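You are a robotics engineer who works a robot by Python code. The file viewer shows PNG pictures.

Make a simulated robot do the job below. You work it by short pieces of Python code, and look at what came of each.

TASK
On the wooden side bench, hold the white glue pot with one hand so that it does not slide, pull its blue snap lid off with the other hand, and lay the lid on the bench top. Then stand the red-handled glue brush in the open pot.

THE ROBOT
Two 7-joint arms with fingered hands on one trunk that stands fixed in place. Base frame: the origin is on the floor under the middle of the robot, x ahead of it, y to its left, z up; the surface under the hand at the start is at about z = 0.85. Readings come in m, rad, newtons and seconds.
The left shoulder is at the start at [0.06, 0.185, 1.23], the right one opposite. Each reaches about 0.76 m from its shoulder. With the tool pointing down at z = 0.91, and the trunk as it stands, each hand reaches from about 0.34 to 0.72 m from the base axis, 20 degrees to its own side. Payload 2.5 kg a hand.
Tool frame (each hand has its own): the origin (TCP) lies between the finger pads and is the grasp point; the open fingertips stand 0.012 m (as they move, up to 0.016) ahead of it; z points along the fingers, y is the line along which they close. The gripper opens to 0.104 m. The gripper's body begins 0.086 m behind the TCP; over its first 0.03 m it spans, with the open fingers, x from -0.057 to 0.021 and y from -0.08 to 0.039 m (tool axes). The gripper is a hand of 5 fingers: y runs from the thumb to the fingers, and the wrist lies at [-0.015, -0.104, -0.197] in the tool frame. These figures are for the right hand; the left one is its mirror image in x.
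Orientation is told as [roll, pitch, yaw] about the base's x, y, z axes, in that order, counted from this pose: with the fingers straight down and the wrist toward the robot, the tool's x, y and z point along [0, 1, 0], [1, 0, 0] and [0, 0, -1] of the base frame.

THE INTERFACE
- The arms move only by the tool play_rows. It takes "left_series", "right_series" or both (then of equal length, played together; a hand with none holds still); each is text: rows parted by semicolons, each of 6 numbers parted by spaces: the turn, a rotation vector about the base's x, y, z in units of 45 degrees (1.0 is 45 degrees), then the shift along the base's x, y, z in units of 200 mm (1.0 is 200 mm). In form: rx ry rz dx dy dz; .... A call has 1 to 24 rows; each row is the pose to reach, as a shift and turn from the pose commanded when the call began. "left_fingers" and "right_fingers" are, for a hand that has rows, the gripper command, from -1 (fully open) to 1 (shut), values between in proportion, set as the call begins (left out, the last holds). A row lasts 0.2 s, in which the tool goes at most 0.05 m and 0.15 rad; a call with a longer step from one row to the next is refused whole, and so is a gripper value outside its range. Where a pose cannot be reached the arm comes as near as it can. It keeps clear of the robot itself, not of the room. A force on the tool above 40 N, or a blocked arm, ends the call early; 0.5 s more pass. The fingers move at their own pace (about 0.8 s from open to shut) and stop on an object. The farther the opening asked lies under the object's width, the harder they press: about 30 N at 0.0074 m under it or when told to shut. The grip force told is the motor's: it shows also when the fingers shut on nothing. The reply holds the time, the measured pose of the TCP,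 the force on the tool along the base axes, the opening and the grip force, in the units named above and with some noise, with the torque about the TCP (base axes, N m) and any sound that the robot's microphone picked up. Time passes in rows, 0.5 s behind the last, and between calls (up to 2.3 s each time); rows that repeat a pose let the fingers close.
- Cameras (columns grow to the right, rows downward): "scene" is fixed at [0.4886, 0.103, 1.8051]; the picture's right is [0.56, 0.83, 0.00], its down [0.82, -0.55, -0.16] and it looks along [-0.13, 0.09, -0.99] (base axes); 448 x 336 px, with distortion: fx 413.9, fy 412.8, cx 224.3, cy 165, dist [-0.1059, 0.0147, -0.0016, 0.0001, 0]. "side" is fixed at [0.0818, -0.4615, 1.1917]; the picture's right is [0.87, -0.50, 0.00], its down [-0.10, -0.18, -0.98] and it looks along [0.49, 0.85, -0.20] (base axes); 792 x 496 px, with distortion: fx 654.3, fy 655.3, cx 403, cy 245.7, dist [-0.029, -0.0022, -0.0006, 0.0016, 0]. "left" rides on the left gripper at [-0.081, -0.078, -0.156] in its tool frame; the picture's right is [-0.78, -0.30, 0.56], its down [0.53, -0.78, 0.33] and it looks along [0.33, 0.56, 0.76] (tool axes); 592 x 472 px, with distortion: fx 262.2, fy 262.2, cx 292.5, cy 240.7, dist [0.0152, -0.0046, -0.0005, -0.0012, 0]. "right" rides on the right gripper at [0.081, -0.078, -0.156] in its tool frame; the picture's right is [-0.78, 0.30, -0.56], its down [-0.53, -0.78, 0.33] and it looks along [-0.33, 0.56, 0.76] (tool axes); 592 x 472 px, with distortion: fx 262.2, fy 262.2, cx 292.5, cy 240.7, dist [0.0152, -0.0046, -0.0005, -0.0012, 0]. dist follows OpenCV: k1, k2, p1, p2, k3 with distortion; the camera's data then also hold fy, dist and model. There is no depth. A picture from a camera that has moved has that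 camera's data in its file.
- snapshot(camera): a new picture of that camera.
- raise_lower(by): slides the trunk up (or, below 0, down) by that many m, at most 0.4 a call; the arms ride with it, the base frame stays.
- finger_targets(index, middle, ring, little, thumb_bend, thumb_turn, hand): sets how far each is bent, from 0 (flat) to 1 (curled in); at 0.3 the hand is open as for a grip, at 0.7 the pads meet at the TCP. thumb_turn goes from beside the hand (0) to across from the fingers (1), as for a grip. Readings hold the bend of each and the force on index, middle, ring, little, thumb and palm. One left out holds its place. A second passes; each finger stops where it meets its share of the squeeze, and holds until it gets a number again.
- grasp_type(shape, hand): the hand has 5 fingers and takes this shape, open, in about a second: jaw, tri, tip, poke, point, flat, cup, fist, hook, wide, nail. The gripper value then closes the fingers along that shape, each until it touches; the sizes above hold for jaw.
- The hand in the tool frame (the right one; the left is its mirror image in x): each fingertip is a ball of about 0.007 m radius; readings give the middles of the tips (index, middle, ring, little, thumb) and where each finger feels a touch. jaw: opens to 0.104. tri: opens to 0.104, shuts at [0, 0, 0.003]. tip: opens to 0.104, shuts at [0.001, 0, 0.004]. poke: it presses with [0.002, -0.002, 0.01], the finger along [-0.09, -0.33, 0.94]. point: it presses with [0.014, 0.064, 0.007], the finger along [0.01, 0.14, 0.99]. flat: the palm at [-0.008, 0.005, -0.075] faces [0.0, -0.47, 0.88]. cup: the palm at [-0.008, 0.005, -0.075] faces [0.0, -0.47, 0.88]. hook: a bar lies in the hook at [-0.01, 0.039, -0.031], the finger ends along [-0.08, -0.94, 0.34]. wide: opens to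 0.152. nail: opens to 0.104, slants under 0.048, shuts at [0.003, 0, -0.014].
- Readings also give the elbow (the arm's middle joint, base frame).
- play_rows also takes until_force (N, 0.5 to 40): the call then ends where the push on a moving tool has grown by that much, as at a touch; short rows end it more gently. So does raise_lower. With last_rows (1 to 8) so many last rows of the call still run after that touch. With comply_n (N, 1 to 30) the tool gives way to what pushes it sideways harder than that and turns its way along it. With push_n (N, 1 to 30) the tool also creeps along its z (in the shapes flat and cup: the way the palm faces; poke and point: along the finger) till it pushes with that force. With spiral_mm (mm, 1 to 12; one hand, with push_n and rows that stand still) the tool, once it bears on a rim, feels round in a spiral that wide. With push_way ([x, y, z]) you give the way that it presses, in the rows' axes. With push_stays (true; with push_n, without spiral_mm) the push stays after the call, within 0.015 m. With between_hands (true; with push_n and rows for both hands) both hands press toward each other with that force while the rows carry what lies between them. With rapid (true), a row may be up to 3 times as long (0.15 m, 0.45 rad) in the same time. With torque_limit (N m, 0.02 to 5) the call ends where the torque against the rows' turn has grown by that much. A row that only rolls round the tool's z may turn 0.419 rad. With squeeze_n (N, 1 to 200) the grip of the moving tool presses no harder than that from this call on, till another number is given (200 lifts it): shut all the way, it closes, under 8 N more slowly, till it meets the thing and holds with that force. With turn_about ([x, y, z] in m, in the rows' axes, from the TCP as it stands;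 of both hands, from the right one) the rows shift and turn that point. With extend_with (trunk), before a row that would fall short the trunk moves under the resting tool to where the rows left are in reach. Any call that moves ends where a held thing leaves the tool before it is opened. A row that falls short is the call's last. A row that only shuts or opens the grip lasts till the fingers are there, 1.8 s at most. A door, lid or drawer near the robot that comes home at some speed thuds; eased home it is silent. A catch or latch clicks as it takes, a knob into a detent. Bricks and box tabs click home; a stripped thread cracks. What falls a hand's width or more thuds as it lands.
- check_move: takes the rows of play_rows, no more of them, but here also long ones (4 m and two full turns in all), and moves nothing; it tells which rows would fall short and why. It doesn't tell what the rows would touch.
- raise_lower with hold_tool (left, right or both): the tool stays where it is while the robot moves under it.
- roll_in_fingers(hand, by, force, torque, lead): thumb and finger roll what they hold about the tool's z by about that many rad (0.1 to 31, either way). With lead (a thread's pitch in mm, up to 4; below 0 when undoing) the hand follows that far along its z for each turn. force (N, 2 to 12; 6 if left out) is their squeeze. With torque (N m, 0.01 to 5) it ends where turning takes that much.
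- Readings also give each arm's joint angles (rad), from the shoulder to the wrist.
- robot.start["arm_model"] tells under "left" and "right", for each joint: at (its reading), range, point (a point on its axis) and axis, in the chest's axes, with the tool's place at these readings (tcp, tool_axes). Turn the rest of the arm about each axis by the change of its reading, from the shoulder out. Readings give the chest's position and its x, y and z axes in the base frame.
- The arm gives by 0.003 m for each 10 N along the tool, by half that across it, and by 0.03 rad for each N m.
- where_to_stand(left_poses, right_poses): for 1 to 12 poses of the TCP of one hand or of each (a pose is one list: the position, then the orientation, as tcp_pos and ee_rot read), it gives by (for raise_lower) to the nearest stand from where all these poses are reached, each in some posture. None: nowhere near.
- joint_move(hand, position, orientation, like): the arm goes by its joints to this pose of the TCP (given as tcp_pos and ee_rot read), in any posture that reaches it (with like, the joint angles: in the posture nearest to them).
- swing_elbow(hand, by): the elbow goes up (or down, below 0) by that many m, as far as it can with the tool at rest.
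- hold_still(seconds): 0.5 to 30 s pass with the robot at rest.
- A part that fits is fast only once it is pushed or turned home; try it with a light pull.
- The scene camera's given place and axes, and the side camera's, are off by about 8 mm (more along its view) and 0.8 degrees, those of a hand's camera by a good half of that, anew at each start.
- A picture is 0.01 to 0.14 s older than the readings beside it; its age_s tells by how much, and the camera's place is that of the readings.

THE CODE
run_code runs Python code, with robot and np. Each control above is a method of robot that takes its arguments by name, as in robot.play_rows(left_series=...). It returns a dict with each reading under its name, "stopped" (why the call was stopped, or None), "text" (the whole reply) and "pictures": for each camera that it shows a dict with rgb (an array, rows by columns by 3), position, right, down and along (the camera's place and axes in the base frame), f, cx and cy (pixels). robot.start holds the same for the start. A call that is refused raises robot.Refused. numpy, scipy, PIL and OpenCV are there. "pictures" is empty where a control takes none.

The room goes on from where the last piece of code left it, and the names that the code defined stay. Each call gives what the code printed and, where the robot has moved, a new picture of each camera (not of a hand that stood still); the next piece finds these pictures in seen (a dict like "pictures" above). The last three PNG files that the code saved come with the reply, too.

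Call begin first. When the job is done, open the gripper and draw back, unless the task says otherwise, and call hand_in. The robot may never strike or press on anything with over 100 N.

Request:
begin()

```text
The code runs in /workdir/runs/start0.
time_s: 0.0
left_tcp_pos: [0.4074, 0.341, 1.1485]
left_ee_rot: [0.0, 0.001, 0.0]
left_contact_force: [0.3, 0.1, -0.3]
left_ft_torque: [0.0, -0.05, 0.04]
left_finger_gap: 0.1039
left_grip_force: 0.0
left_shape: jaw
left_bend: [0.3, 0.3, 0.3, 0.3, 0.3, 0.97]
left_finger forces: [0.1, 0.0, 0.0, 0.1, 0.1, 0.0]
left_fingertips: [[-0.006, 0.0582, 0.0031], [0.0113, 0.0591, 0.0044], [0.028, 0.0598, -0.0002], [0.043, 0.0567, -0.0189], [0.0001, -0.0586, 0.0029]]
left_joint angles: [0.646, 1.18, 0.061, 2.005, 1.234, -1.784, 0.386]
left_elbow: [0.1353, 0.4351, 1.1613]
right_tcp_pos: [0.5233, -0.014, 1.1528]
right_ee_rot: [0.0, 0.0, 0.0]
right_contact_force: [-0.8, 0.5, -0.3]
right_ft_torque: [0.0, -0.01, 0.01]
right_finger_gap: 0.1036
right_grip_force: 0.2
right_shape: jaw
right_bend: [0.3, 0.3, 0.3, 0.3, 0.3, 0.97]
right_finger forces: [0.1, 0.1, 0.0, 0.1, 0.1, 0.0]
right_fingertips: [[0.0059, 0.0573, 0.0023], [-0.0108, 0.0593, 0.0041], [-0.0279, 0.059, -0.0001], [-0.043, 0.0574, -0.0188], [0.0003, -0.0588, 0.0024]]
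right_joint angles: [1.681, 0.328, -1.283, 1.531, -2.079, 1.639, -2.032]
right_elbow: [0.3215, -0.2546, 1.2627]
trunk travel left (down, up): [-0.625, 0.315]
chest position: [-0.0001, 0.0005, 1.2311]
chest axes: [[1.0, 0.0, 0.0], [0.0, 1.0, 0.0], [0.0, 0.0, 1.0]]
at 0 s; pictures: scene, right, left, side
```

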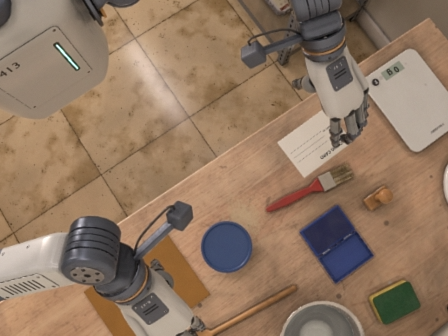

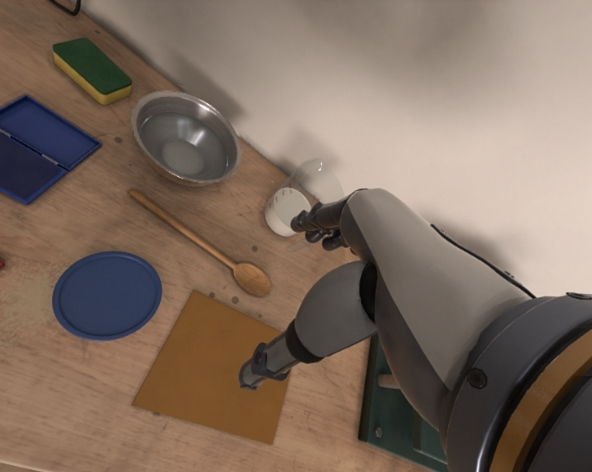

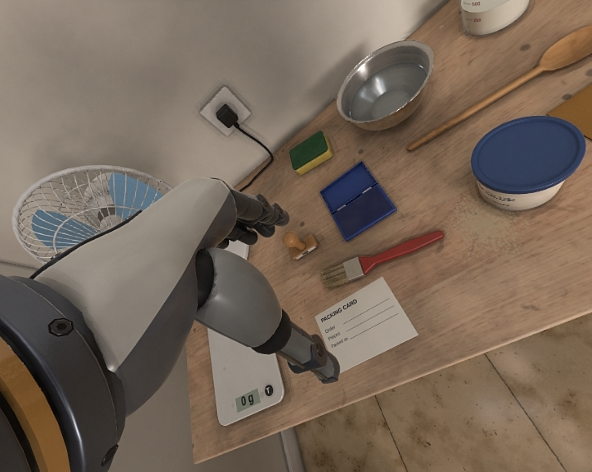

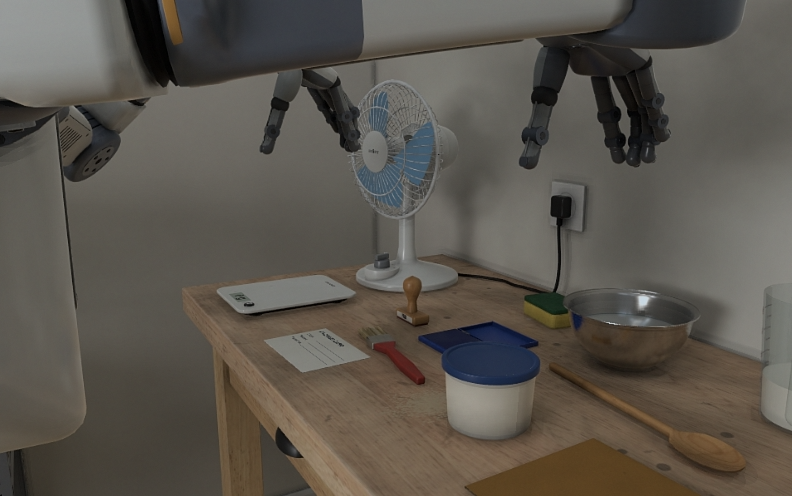

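```python
import numpy as np, cv2, json
from PIL import Image
S=robot.start
print(S.keys())
for k,v in S['pictures'].items():
    print(k,{a:(b if a!='rgb' else b.shape) for a,b in v.items()})
print(S['arm_model'])
def save(img,name,box=None,scale=3):
    if box is not None:
        img=img[box[1]:box[3],box[0]:box[2]]
    im=cv2.resize(img,None,fx=scale,fy=scale,interpolation=cv2.INTER_CUBIC)
    Image.fromarray(im).save(name)
save(S['pictures']['scene']['rgb'],'scene.png',scale=3)
save(S['pictures']['side']['rgb'],'side.png',box=(330,300,590,460),scale=5)
save(S['pictures']['left']['rgb'],'left.png',box=(300,90,592,320),scale=4)
```

```text
dict_keys(['stopped', 'text', 'time_s', 'left_tcp_pos', 'left_ee_rot', 'left_contact_force', 'left_ft_torque', 'left_finger_gap', 'left_grip_force', 'left_shape', 'left_bend', 'left_finger forces', 'left_fingertips', 'left_joint angles', 'left_elbow', 'right_tcp_pos', 'right_ee_rot', 'right_contact_force', 'right_ft_torque', 'right_finger_gap', 'right_grip_force', 'right_shape', 'right_bend', 'right_finger forces', 'right_fingertips', 'right_joint angles', 'right_elbow', 'trunk travel left (down, up)', 'chest position', 'chest axes', 'pictures', 'arm_model'])
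scene {'position': array([0.4886, 0.103 , 1.8051]), 'right': array([0.5594, 0.8289, 0.    ]), 'down': array([ 0.8187, -0.5526, -0.156 ]), 'along': array([-0.1293,  0.0873, -0.9878]), 'f': 413.9, 'cx': 224.3, 'cy': 165.0, 'fy': 412.8, 'dist': array([-1.059e-01,  1.470e-02, -1.600e-03,  1.000e-04,  0.000e+00]), 'model': 'radial', 'age_s': 0.042, 'rgb': (336, 448, 3)}
right {'position': array([0.4471, 0.0678, 1.3082]), 'right': array([ 0.2975, -0.776 ,  0.5562]), 'down': array([-0.7767, -0.5355, -0.3316]), 'along': array([ 0.5552, -0.3333, -0.762 ]), 'f': 262.2, 'cx': 292.5, 'cy': 240.7, 'fy': 262.2, 'dist': array([ 0.0152, -0.0046, -0.0005, -0.0012,  0.    ]), 'model': 'radial', 'age_s': 0.045, 'rgb': (472, 592, 3)}
left {'position': array([0.3311, 0.2614, 1.3048]), 'right': array([-0.295 , -0.7765, -0.5569]), 'down': array([-0.7769,  0.5341, -0.3335]), 'along': array([ 0.5564,  0.3342, -0.7607]), 'f': 262.2, 'cx': 292.5, 'cy': 240.7, 'fy': 262.2, 'dist': array([ 0.0152, -0.0046, -0.0005, -0.0012,  0.    ]), 'model': 'radial', 'age_s': 0.02, 'rgb': (472, 592, 3)}
side {'position': array([ 0.0818, -0.4615,  1.1917]), 'right': array([ 0.8658, -0.5004,  0.    ]), 'down': array([-0.1012, -0.1751, -0.9793]), 'along': array([ 0.4901,  0.8479, -0.2022]), 'f': 654.3, 'cx': 403.0, 'cy': 245.7, 'fy': 655.3, 'dist': array([-0.029 , -0.0022, -0.0006,  0.0016,  0.    ]), 'model': 'radial', 'age_s': 0.051, 'rgb': (496, 792, 3)}
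{'left': {'at': [0.64542, 1.17967, 0.06074, 2.00521, 1.23482, -1.78355, 0.38642], 'range': [[-1.15192, 2.96706], [-0.40143, 2.56563], [-2.56563, 2.56563], [0.03491, 2.51327], [-2.86234, 2.86234], [-2.00713, 2.00713], [-3.00197, 3.00197]], 'point': [[0.06, 0.1262, 0.0], [0.06, 0.185, 0.0], [0.0786, 0.2599, -0.0247], [0.1372, 0.4351, -0.0693], [0.1974, 0.4214, -0.0101], [0.3028, 0.3563, 0.1161], [0.3359, 0.3563, 0.0722]], 'axis': [[0.0, -1.0, 0.0], [0.7988, 0.0, 0.6016], [-0.2294, -0.9245, 0.3046], [0.6036, -0.3806, -0.7006], [-0.5961, 0.3681, -0.7136], [-0.3008, -0.9264, -0.2266], [-0.6018, 0.0001, 0.7987]], 'slides': [False, False, False, False, False, False, False], 'tcp': [0.4072, 0.3413, -0.0811], 'tool_axes': [[-0.0002, 1.0, -0.0003], [1.0, 0.0002, -0.0001], [-0.0001, -0.0003, -1.0]]}, 'right': {'at': [1.68128, 0.3283, -1.28299, 1.531, -2.07956, 1.63817, -2.03069], 'range': [[-1.15192, 2.96706], [-0.40143, 2.56563], [-2.56563, 2.56563], [0.03491, 2.51327], [-2.86234, 2.86234], [-2.00713, 2.00713], [-3.00197, 3.00197]], 'point': [[0.06, -0.1262, 0.0], [0.06, -0.185, 0.0], [0.1362, -0.2111, 0.0085], [0.3195, -0.2539, 0.0345], [0.3642, -0.1867, 0.063], [0.4196, -0.0286, 0.1196], [0.4527, -0.0286, 0.0757]], 'axis': [[0.0, -1.0, 0.0], [0.1103, 0.0, -0.9939], [0.9408, -0.3225, 0.1044], [-0.1968, -0.2688, 0.9429], [0.3133, 0.8941, 0.3202], [-0.7156, 0.4439, -0.5394], [0.6019, -0.0001, -0.7986]], 'slides': [False, False, False, False, False, False, False], 'tcp': [0.524, -0.0137, -0.0776], 'tool_axes': [[0.0, 1.0, -0.0001], [1.0, 0.0, 0.0001], [0.0001, -0.0001, -1.0]]}}
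at 0 s; pictures: scene.png, side.png, left.png
```

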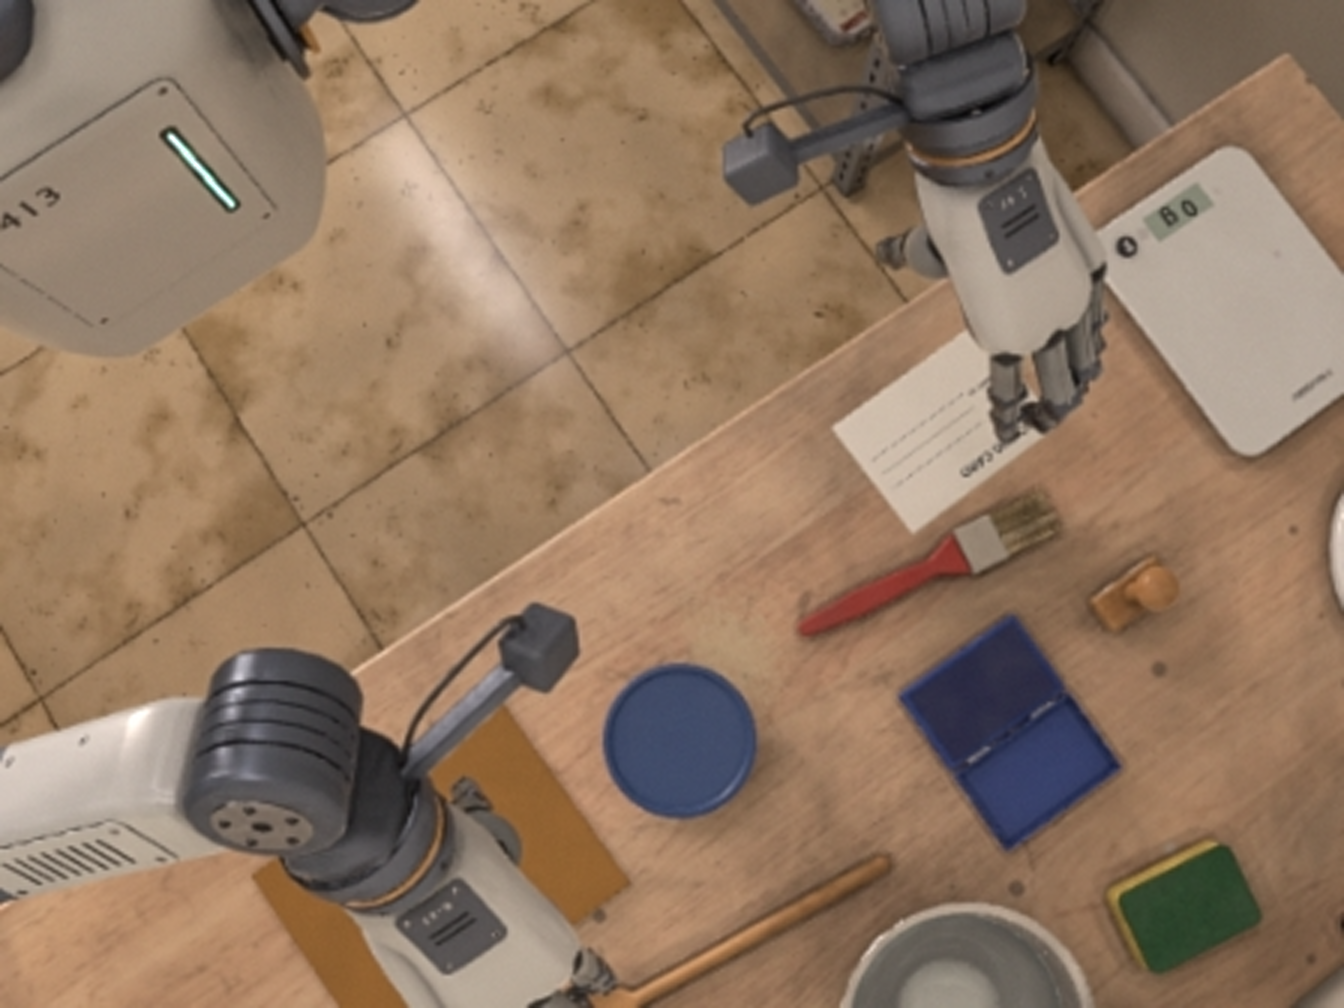

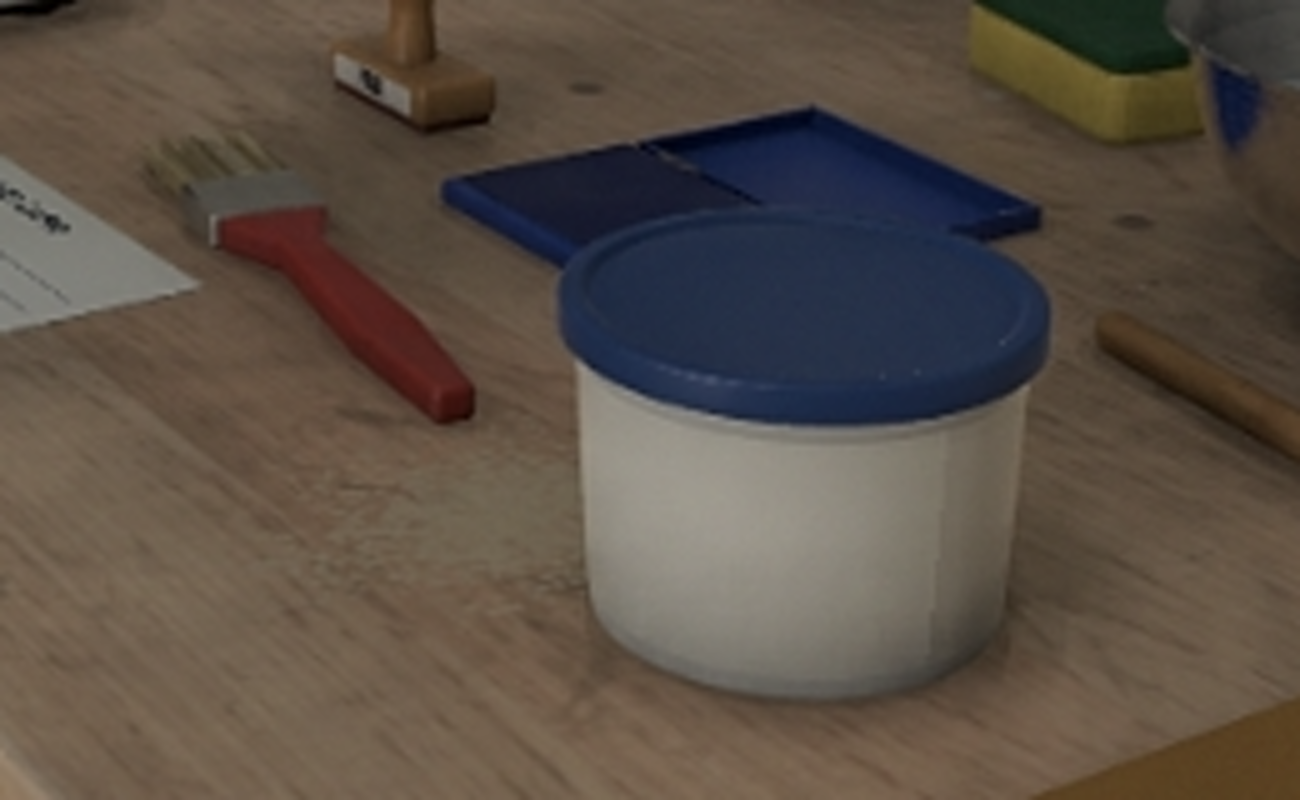

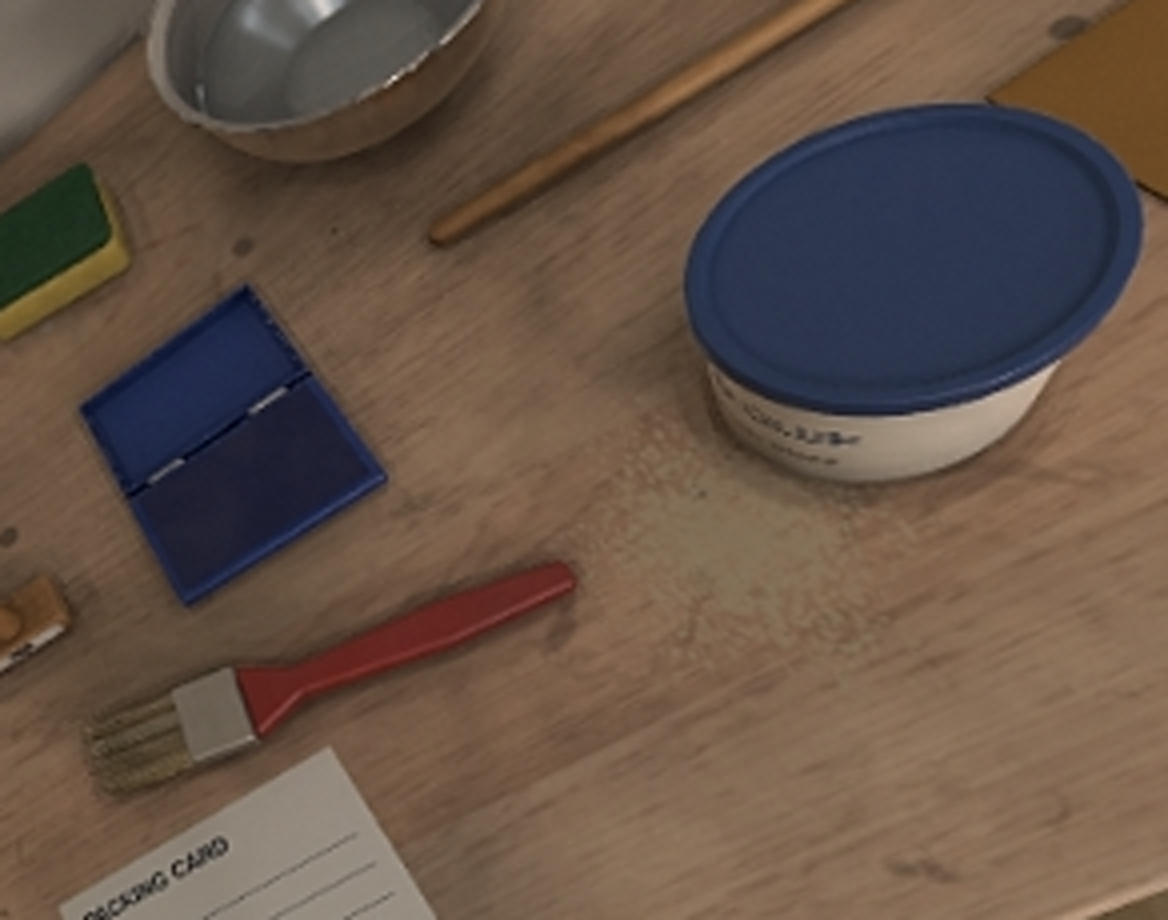

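```python
from scipy.spatial.transform import Rotation as Rot
from scipy.optimize import least_squares
def K(c): return np.array([[c['f'],0,c['cx']],[0,c.get('fy',c['f']),c['cy']],[0,0,1.]])
def Rc(c): return np.array([c['right'],c['down'],c['along']])
def ray(c,u,v):
    p=cv2.undistortPoints(np.array([[[u,v]]],float),K(c),np.array(c['dist'],float))[0,0]
    d=Rc(c).T@np.array([p[0],p[1],1.]); return np.array(c['position']),d/np.linalg.norm(d)
def onz(c,u,v,z):
    o,d=ray(c,u,v); return o+d*(z-o[2])/d[2]
def proj(c,P):
    P=np.atleast_2d(np.array(P,float)); Q=(P-c['position'])@Rc(c).T
    return cv2.projectPoints(Q,np.zeros(3),np.zeros(3),K(c),np.array(c['dist'],float))[0][:,0]
def tri(obs):
    A=np.zeros((3,3));b=np.zeros(3)
    for c,u,v in obs:
        o,d=ray(c,u,v);M=np.eye(3)-np.outer(d,d);A+=M;b+=M@o
    p=np.linalg.solve(A,b)
    return p,[np.round(proj(c,p)[0]-[u,v],1) for c,u,v in obs]
np.set_printoptions(precision=4,suppress=True,linewidth=160)
P0=S['pictures']
def un(x,y,box,s): return (box[0]+(x+.5)/s-.5, box[1]+(y+.5)/s-.5)
sc=lambda x,y:(P0['scene'],)+un(x,y,(0,0),3)
sd=lambda x,y:(P0['side'],)+un(x,y,(330,300),5)
lf=lambda x,y:(P0['left'],)+un(x,y,(300,90),4)
print('lid centre',tri([sc(680,740),sd(803,298),lf(915,255),(P0['right'],107,294)]))
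print('brush tail',tri([sc(802,630),sd(455,395),lf(573,575)]))
print('card corner',tri([sc(913,532),sd(200,287),lf(331,746)]))
print('spoon end',tri([sc(888,863),sd(1100,328),lf(432,237),(P0['right'],130,192)]))
print('paper corner',tri([sc(630,885),lf(988,98),(P0['right'],193,290),(P0['side'],594,439)]))
for z in [0.85]:
    for n,p in dict(tail=(802,630),ferr1=(955,532),ferr2=(975,573),ferr3=(990,515),ferr4=(1008,556),br1=(1043,490),br2=(1062,530),edge1=(360,668),edge2=(940,285),paper=(505,710),paper2=(630,885),ink=(901,694),ink2=(1015,616),spoon=(888,863),card=(913,532),card2=(833,428)).items():
        print(n,onz(*sc(*p),z+0.0))
save(P0['right']['rgb'],'right.png',box=(0,180,250,400),scale=5)
```

```text
lid centre (array([0.5131, 0.0902, 0.9219]), [array([-0.6, -3.3]), array([-0.4, -2.9]), array([-5.6,  4.3]), array([11.8, -0.4])])
brush tail (array([0.5021, 0.2106, 0.8538]), [array([-0.5, -1.2]), array([ 3.8, -0.6]), array([-0.5,  1.3])])
card corner (array([0.489 , 0.3274, 0.8465]), [array([-0.3, -1. ]), array([ 4. , -0.6]), array([0.2, 2. ])])
spoon end (array([0.6801, 0.1677, 0.8529]), [array([-0.1, -3.2]), array([ 1.7, -1.8]), array([-0.2,  3.2]), array([ 6.6, -1.1])])
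paper corner (array([ 0.5868, -0.0026,  0.8455]), [array([ 0.2, -2.6]), array([-1.6,  4.1]), array([ 6. , -1.4]), array([ 0.6, -1.7])])
tail [0.5052 0.2105 0.85  ]
ferr1 [0.5098 0.353  0.85  ]
ferr2 [0.5447 0.3472 0.85  ]
ferr3 [0.5145 0.3839 0.85  ]
ferr4 [0.5486 0.3765 0.85  ]
br1 [0.5221 0.4307 0.85  ]
br2 [0.5562 0.4242 0.85  ]
edge1 [ 0.3399 -0.0879  0.85  ]
edge2 [0.3406 0.4618 0.85  ]
paper [ 0.4289 -0.012   0.85  ]
paper2 [ 0.5908 -0.0057  0.85  ]
ink [0.5881 0.2453 0.85  ]
ink2 [0.5895 0.3534 0.85  ]
spoon [0.6867 0.164  0.85  ]
card [0.4913 0.3257 0.85  ]
card2 [0.3886 0.3216 0.85  ]
at 0 s; pictures: right.png
```

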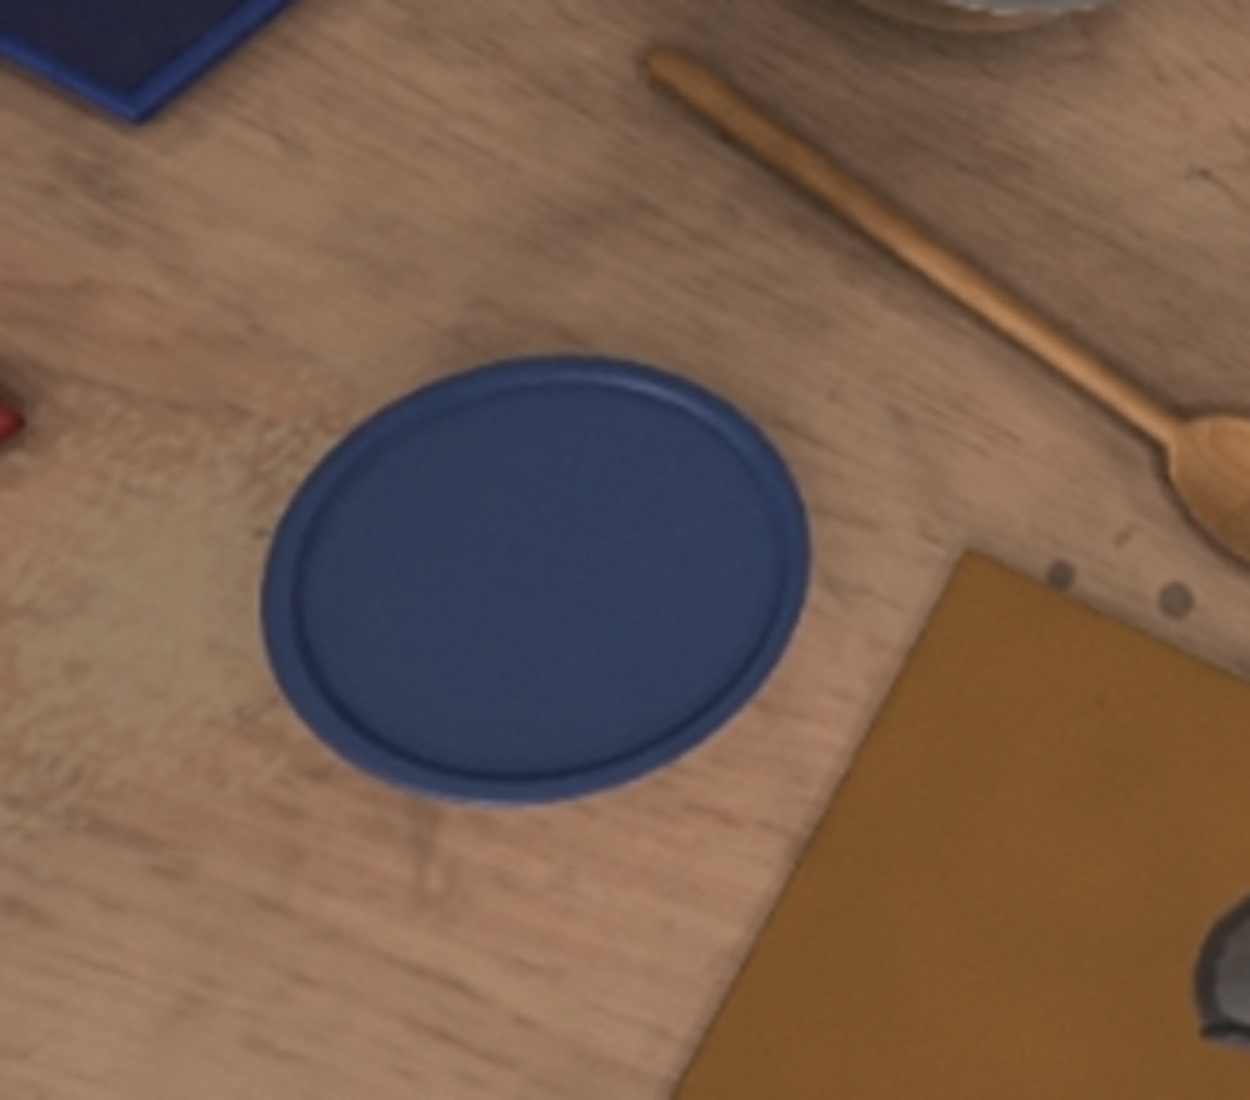

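```python
R0=np.array([[0,1,0],[1,0,0],[0,0,-1.]]).T
def R_of(rpy): return Rot.from_euler('xyz',rpy).as_matrix()@R0
def rpy_of(R): return Rot.from_matrix(R@R0.T).as_euler('xyz')
last=dict(S); views=[]
def upd(r):
    global last
    last.update({k:v for k,v in r.items() if k!='pictures'}); return r
def pose(h): return np.array(last[h+'_tcp_pos']),R_of(last[h+'_ee_rot'])
def rows_to(p0,Ra,p1,Rb,step=0.03,rstep=0.11,n=None,hold=0):
    dp=np.array(p1)-p0; rv=Rot.from_matrix(Rb@Ra.T).as_rotvec()
    if n is None: n=max(1,int(np.ceil(max(np.linalg.norm(dp)/step,np.linalg.norm(rv)/rstep))))
    rows=[np.r_[rv*(i/n)/(np.pi/4),dp*(i/n)/0.2] for i in range(1,n+1)]
    return rows+[rows[-1]]*hold
def fmt(rows): return '; '.join(' '.join('%.5f'%x for x in r) for r in rows)
def brief(r,hs=('left','right')):
    print('t',r.get('time_s'),'stopped:',r.get('stopped'))
    for h in hs:
        if h+'_tcp_pos' in r:
            print(' ',h,'p',r[h+'_tcp_pos'],'rpy',r[h+'_ee_rot'],'F',r[h+'_contact_force'],'T',r[h+'_ft_torque'],'gap',r[h+'_finger_gap'],'grip',r[h+'_grip_force'],'ff',r[h+'_finger forces'])
def move(h,p=None,R=None,step=0.03,rstep=0.11,n=None,hold=0,quiet=False,**kw):
    p0,Ra=pose(h)
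    p=p0 if p is None else np.array(p,float); R=Ra if R is None else R
    rows=rows_to(p0,Ra,p,R,step,rstep,n,hold)
    assert len(rows)<=24,len(rows)
    r=upd(robot.play_rows(**{h+'_series':fmt(rows)},**kw))
    if not quiet: brief(r,(h,))
    return r
def check(h,p,R,**k):
    p0,Ra=pose(h); rows=rows_to(p0,Ra,p,R,**k)
    r=robot.check_move(**{h+'_series':fmt(rows)}); print(r['text']); return r
def snap(cam,keep=True):
    r=robot.snapshot(camera=cam); c=dict(r['pictures'][cam]); c['name']=cam
    if keep: views.append(c)
    return c
for k,v in P0.items():
    c=dict(v);c['name']=k;views.append(c)
print(onz(P0['right'],360,440,0.85),onz(P0['right'],272,444,0.85),onz(P0['right'],133,404,0.85),onz(P0['right'],290,215,0.87))
r=upd(robot.grasp_type(shape='wide',hand='right'));print(r['text'])
r=upd(robot.grasp_type(shape='wide',hand='left'))
check('right',[0.48,-0.16,1.10],R_of([0.3,0,0]))
```

```text
[ 0.4706 -0.4258  0.85  ] [ 0.4186 -0.2287  0.85  ] [ 0.4108 -0.0015  0.85  ] [ 0.8219 -0.0953  0.87  ]
time_s: 0.9
left_tcp_pos: [0.4074, 0.341, 1.1484]
left_ee_rot: [0.0, 0.001, 0.0]
left_contact_force: [0.4, 0.6, -0.7]
left_ft_torque: [0.0, 0.01, -0.01]
left_finger_gap: 0.1039
left_grip_force: 0.0
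left_shape: jaw
left_bend: [0.3, 0.3, 0.3, 0.3, 0.3, 0.97]
left_finger forces: [0.1, 0.0, 0.1, 0.0, 0.1, 0.0]
left_fingertips: [[-0.006, 0.0582, 0.0031], [0.0113, 0.0591, 0.0044], [0.028, 0.0598, -0.0002], [0.043, 0.0567, -0.0189], [0.0001, -0.0586, 0.0029]]
left_joint angles: [0.646, 1.18, 0.061, 2.005, 1.234, -1.784, 0.386]
left_elbow: [0.1353, 0.4351, 1.1613]
right_tcp_pos: [0.5233, -0.014, 1.1528]
right_ee_rot: [0.0, 0.0, 0.0]
right_contact_force: [0.9, -0.9, 0.7]
right_ft_torque: [-0.01, -0.03, 0.06]
right_finger_gap: 0.1501
right_grip_force: 0.0
right_shape: wide
right_bend: [0.15, 0.17, 0.16, 0.04, 0.0, 1.0]
right_finger forces: [0.0, 0.0, 0.0, 0.0, 0.1, 0.0]
right_fingertips: [[0.0048, 0.0805, -0.0128], [-0.0106, 0.0826, -0.0126], [-0.0281, 0.0803, -0.0141], [-0.0446, 0.0737, -0.0339], [0.0013, -0.0834, -0.0144]]
right_joint angles: [1.681, 0.328, -1.283, 1.531, -2.08, 1.639, -2.032]
right_elbow: [0.3215, -0.2546, 1.2627]
trunk travel left (down, up): [-0.625, 0.315]
chest position: [-0.0001, 0.0005, 1.2311]
chest axes: [[1.0, 0.0, 0.0], [0.0, 1.0, 0.0], [0.0, 0.0, 1.0]]
every row is in reach
right fingertips at the last pose, as now bent (base frame): [[0.564, -0.158, 1.115], [0.564, -0.174, 1.109], [0.565, -0.191, 1.108], [0.557, -0.213, 1.12], [0.397, -0.164, 1.114]]
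at 2 s; pictures: scene, right, left, side
```

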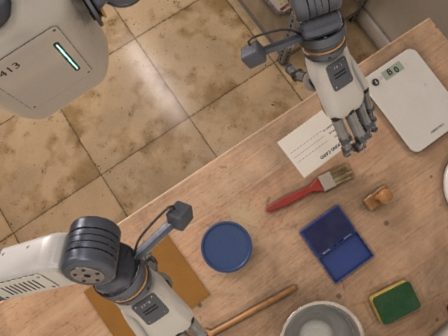

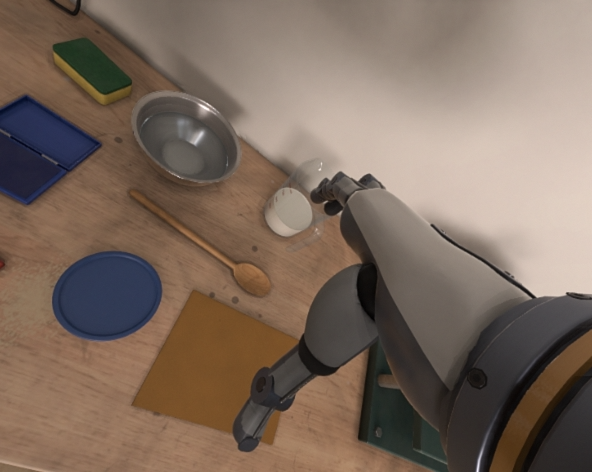

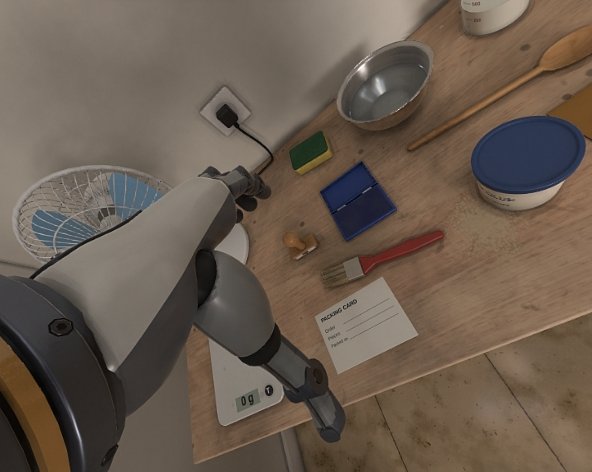

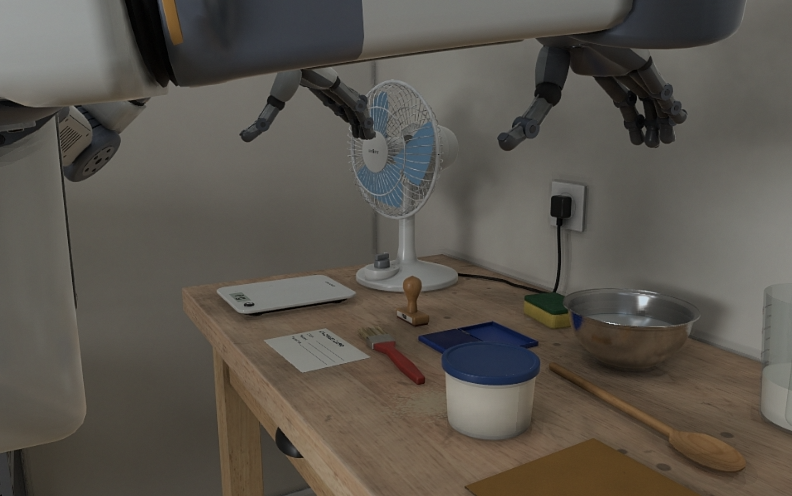

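```python
def check_path(h,wps):
    p0,Ra=pose(h)
    rows=[np.r_[Rot.from_matrix(R@Ra.T).as_rotvec()/(np.pi/4),(np.array(p)-p0)/0.2] for p,R in wps]
    r=robot.check_move(**{h+'_series':fmt(rows)}); print(r['text']); return r
for yaw in [0,-0.3,0.3]:
  for roll in [1.05,1.2]:
    Rr=R_of([roll,0,yaw])
    print(yaw,roll)
    check_path('right',[([0.5,-0.06,1.1],Rr),([0.513,-0.02,0.93],Rr),([0.513,0.09,0.893],Rr)])
for yaw in [0,-0.35,-0.7]:
    Rl=R_of([0,0,yaw]); print('left',yaw)
    check_path('left',[([0.48,0.25,1.1],Rl),([0.513,0.15,1.0],Rl),([0.513,0.09,0.92],Rl)])
```

```text
0 1.05
every row is in reach
right fingertips at the last pose, as now bent (base frame): [[0.597, 0.081, 0.905], [0.597, 0.074, 0.889], [0.598, 0.062, 0.877], [0.59, 0.038, 0.871], [0.43, 0.077, 0.9]]
0 1.2
every row is in reach
right fingertips at the last pose, as now bent (base frame): [[0.597, 0.08, 0.903], [0.597, 0.074, 0.887], [0.598, 0.064, 0.873], [0.59, 0.042, 0.863], [0.43, 0.076, 0.898]]
-0.3 1.05
right hand would fall short: row 3 (row 3: the arm would meet the robot's body; short by 0.013 m and 0.0 rad; another posture of the arm reaches the last pose; with extend_with the robot looks for a place from which the rows are in reach)
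right fingertips at the last pose, as now bent (base frame): [[0.59, 0.057, 0.905], [0.588, 0.05, 0.889], [0.585, 0.038, 0.877], [0.571, 0.018, 0.871], [0.43, 0.103, 0.9]]
-0.3 1.2
every row is in reach
right fingertips at the last pose, as now bent (base frame): [[0.59, 0.056, 0.903], [0.588, 0.051, 0.887], [0.586, 0.041, 0.873], [0.572, 0.021, 0.863], [0.429, 0.102, 0.898]]
0.3 1.05
right hand would fall short: row 2, 3 (row 2: joint 7 at its end (1 is at the shoulder); short by 0.037 m and 0.0 rad; another posture of the arm reaches the last pose; with extend_with the robot looks for a place from which the rows are in reach)
right fingertips at the last pose, as now bent (base frame): [[0.596, 0.106, 0.905], [0.598, 0.099, 0.89], [0.602, 0.088, 0.877], [0.602, 0.063, 0.871], [0.437, 0.053, 0.9]]
0.3 1.2
right hand would fall short: row 2, 3 (row 2: joint 7 at its end (1 is at the shoulder); short by 0.066 m and 0.0 rad; another posture of the arm reaches the last pose; with extend_with the robot looks for a place from which the rows are in reach)
right fingertips at the last pose, as now bent (base frame): [[0.596, 0.105, 0.903], [0.598, 0.1, 0.887], [0.602, 0.09, 0.873], [0.601, 0.066, 0.863], [0.438, 0.052, 0.898]]
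left 0
every row is in reach
left fingertips at the last pose, as now bent (base frame): [[0.595, 0.084, 0.933], [0.595, 0.101, 0.932], [0.593, 0.118, 0.933], [0.587, 0.135, 0.954], [0.429, 0.09, 0.934]]
left -0.35
every row is in reach
left fingertips at the last pose, as now bent (base frame): [[0.588, 0.057, 0.933], [0.594, 0.073, 0.932], [0.598, 0.089, 0.933], [0.598, 0.107, 0.954], [0.434, 0.119, 0.934]]
left -0.7
every row is in reach
left fingertips at the last pose, as now bent (base frame): [[0.572, 0.033, 0.933], [0.583, 0.046, 0.932], [0.592, 0.06, 0.933], [0.598, 0.077, 0.954], [0.449, 0.144, 0.934]]
at 2 s; pictures: scene, side
```

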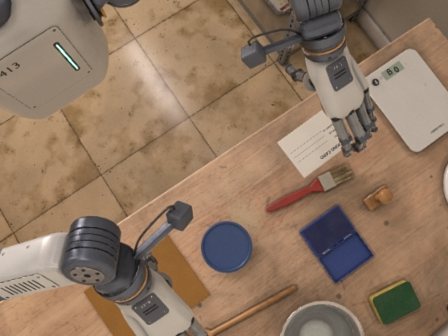

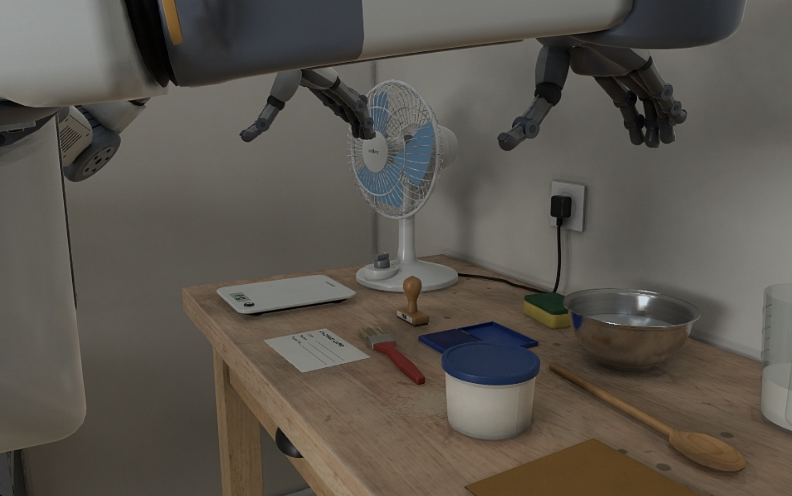

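```python
move('right',[0.50,-0.10,1.10],R_of([0.5,0,0]),hold=1); a=snap('right')
move('right',[0.50,-0.08,1.04],R_of([1.05,0,0]),hold=1); b=snap('right')
move('left',[0.45,0.26,1.06],R_of([0,0,0]),hold=1); c=snap('left')
snap('scene');snap('side')
save(a['rgb'],'a.png',scale=1.5)
print(last['right_joint angles'],last['right_elbow'])
```

```text
t 3.4 stopped: None
  right p [0.4992, -0.0995, 1.0998] rpy [0.502, 0.0, 0.001] F [0.0, 0.3, 0.4] T [0.03, 0.03, -0.01] gap 0.1513 grip 0.1 ff [0.0, 0.1, 0.0, 0.0, 0.0, 0.0]
t 4.8 stopped: None
  right p [0.5002, -0.0803, 1.0392] rpy [1.049, -0.002, -0.002] F [0.2, 0.6, -0.5] T [-0.02, 0.02, -0.03] gap 0.1513 grip 0.0 ff [0.1, 0.0, 0.0, 0.0, 0.0, 0.0]
t 6.2 stopped: None
  left p [0.4492, 0.2595, 1.0598] rpy [0.0, 0.001, 0.0] F [-0.2, 0.3, 0.8] T [0.01, 0.03, -0.04] gap 0.1518 grip 0.0 ff [0.0, 0.0, 0.1, 0.0, 0.1, 0.0]
[0.833, 1.023, -1.002, 1.808, -1.559, 0.445, -2.323] [0.1821, -0.4087, 1.1328]
at 6 s; pictures: scene, right, left, side, a.png
```

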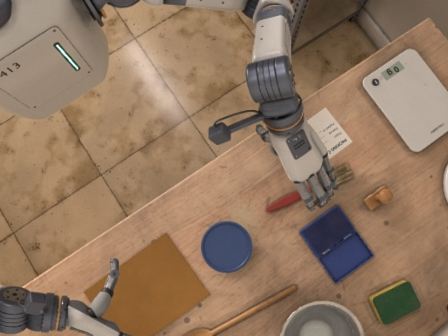

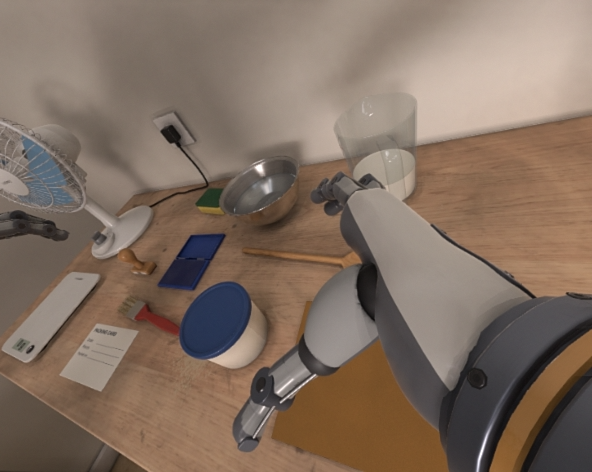

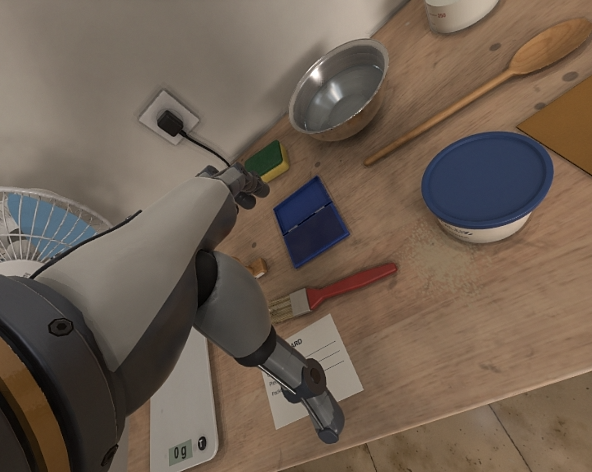

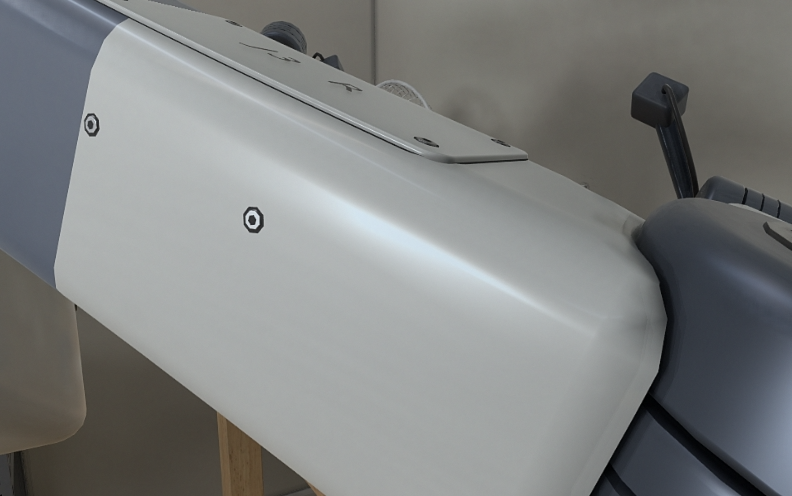

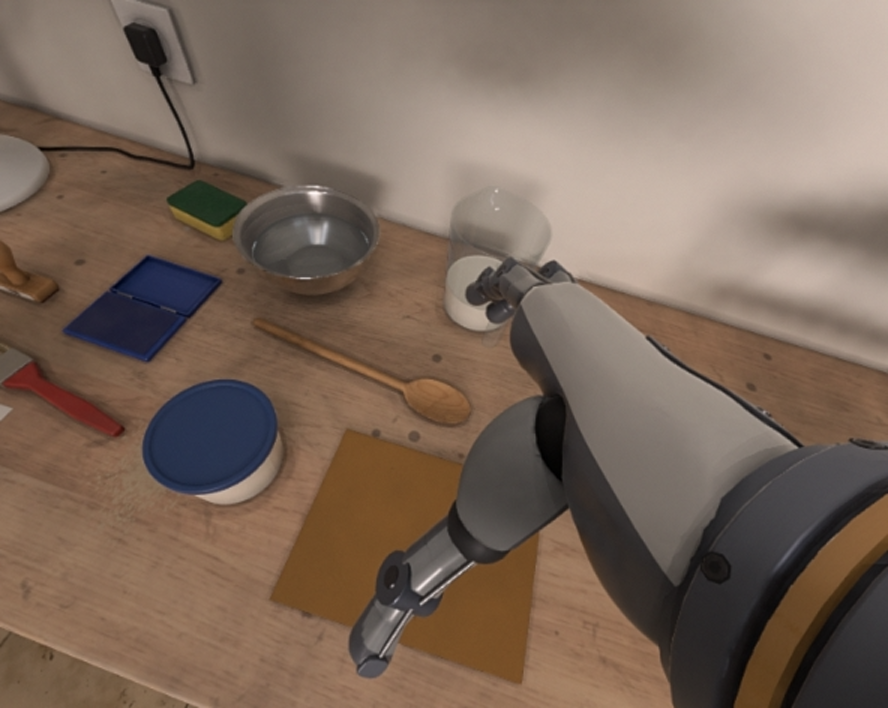

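```python
move('left',[0.48,0.26,1.03],R_of([0,0,-0.6]),hold=1); a=snap('left')
move('left',[0.46,0.28,1.03],R_of([-0.5,0,0.1]),hold=1); b=snap('left')
move('left',[0.46,0.30,1.06],R_of([0.1,0.25,0.5]),hold=1); c=snap('left')
save(a['rgb'],'a.png',scale=1.5);save(b['rgb'],'b.png',scale=1.5)
print([ (i,v['name']) for i,v in enumerate(views)])
```

```text
t 7.9 stopped: None
  left p [0.4811, 0.2611, 1.0303] rpy [-0.004, 0.002, -0.604] F [0.0, -0.7, -0.1] T [-0.02, 0.0, 0.02] gap 0.1518 grip 0.0 ff [0.1, 0.1, 0.0, 0.1, 0.0, 0.0]
t 10.1 stopped: None
  left p [0.4591, 0.2795, 1.0295] rpy [-0.498, 0.002, 0.106] F [0.1, -0.6, 0.1] T [-0.01, 0.02, 0.01] gap 0.1518 grip 0.1 ff [0.0, 0.1, 0.1, 0.0, 0.0, 0.0]
t 12.1 stopped: None
  left p [0.4604, 0.3002, 1.0598] rpy [0.104, 0.244, 0.497] F [0.4, 0.7, 0.8] T [-0.01, 0.02, 0.0] gap 0.1518 grip 0.1 ff [0.0, 0.0, 0.0, 0.1, 0.0, 0.1]
[(0, 'scene'), (1, 'right'), (2, 'left'), (3, 'side'), (4, 'right'), (5, 'right'), (6, 'left'), (7, 'scene'), (8, 'side'), (9, 'left'), (10, 'left'), (11, 'left')]
at 12 s; pictures: scene, left, side, a.png, b.png
```

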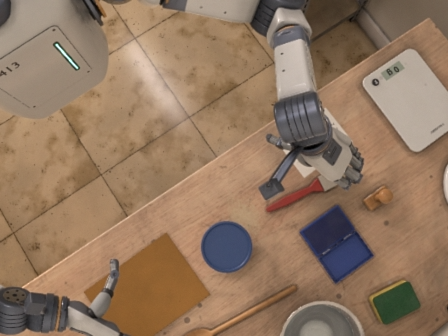

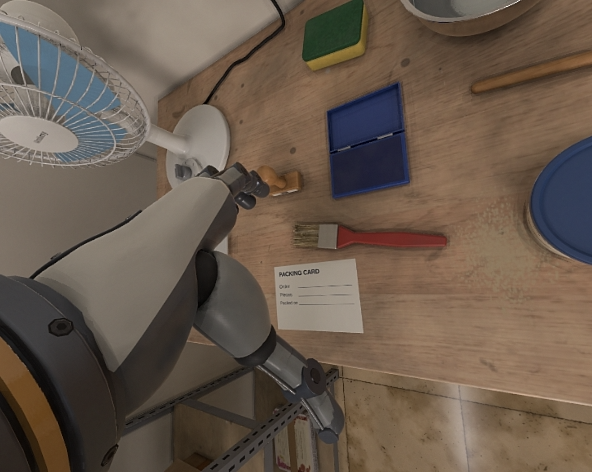

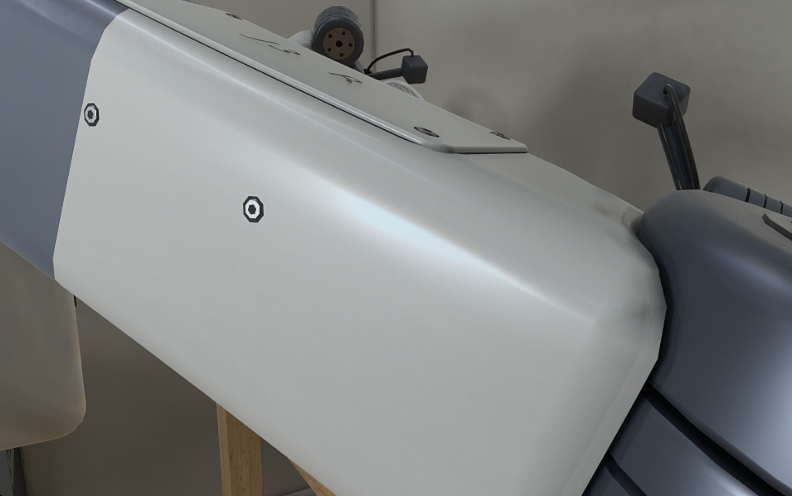

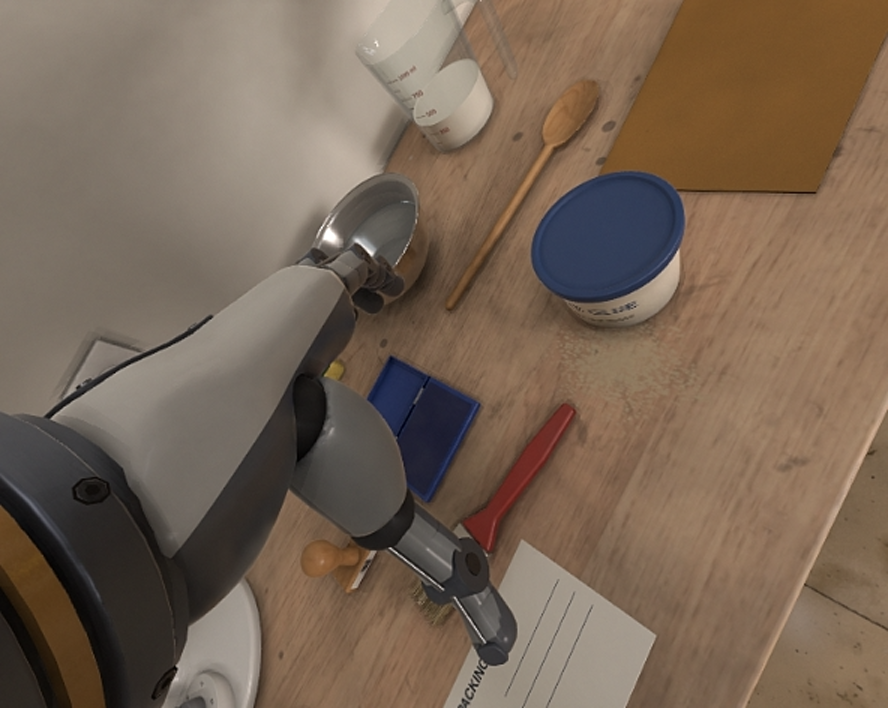

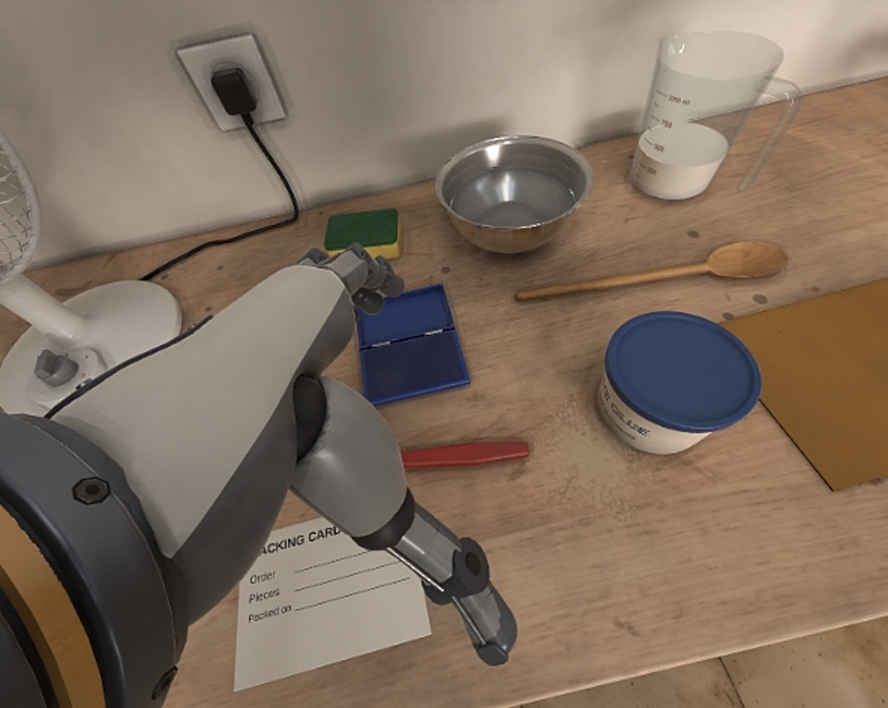

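```python
X0,X1,Y0,Y1=0.32,0.82,-0.28,0.52; RES=0.001
def rectify(c,z=0.85,res=RES,box=None):
    x0,x1,y0,y1=box or (X0,X1,Y0,Y1)
    xs=np.arange(x1,x0,-res); ys=np.arange(y1,y0,-res)
    XX,YY=np.meshgrid(xs,ys,indexing='ij')
    P=np.stack([XX,YY,np.full_like(XX,z)],-1).reshape(-1,3)
    Q=(P-c['position'])@Rc(c).T
    x=Q[:,0]/Q[:,2];y=Q[:,1]/Q[:,2];r2=x*x+y*y;k1,k2,p1,p2,k3=c['dist']
    f=1+k1*r2+k2*r2*r2
    u=c['f']*(x*f+2*p1*x*y+p2*(r2+2*x*x))+c['cx'];v=c['fy']*(y*f+p1*(r2+2*y*y)+2*p2*x*y)+c['cy']
    bad=(Q[:,2]<0.02)|(r2>3); u[bad]=-10
    return cv2.remap(c['rgb'],u.reshape(XX.shape).astype('f4'),v.reshape(XX.shape).astype('f4'),cv2.INTER_CUBIC)
use=[0,1,2,3,4,5,6,7,9,10,11]
rect={i:rectify(views[i]) for i in use}
Image.fromarray(np.vstack([np.hstack([rect[7],rect[2]]),np.hstack([rect[4],rect[10]])])).save('a.png')
Image.fromarray(np.vstack([np.hstack([rect[0],rect[9]]),np.hstack([rect[3],rect[11]])])).save('b.png')
```

```text
at 12 s; pictures: a.png, b.png
```

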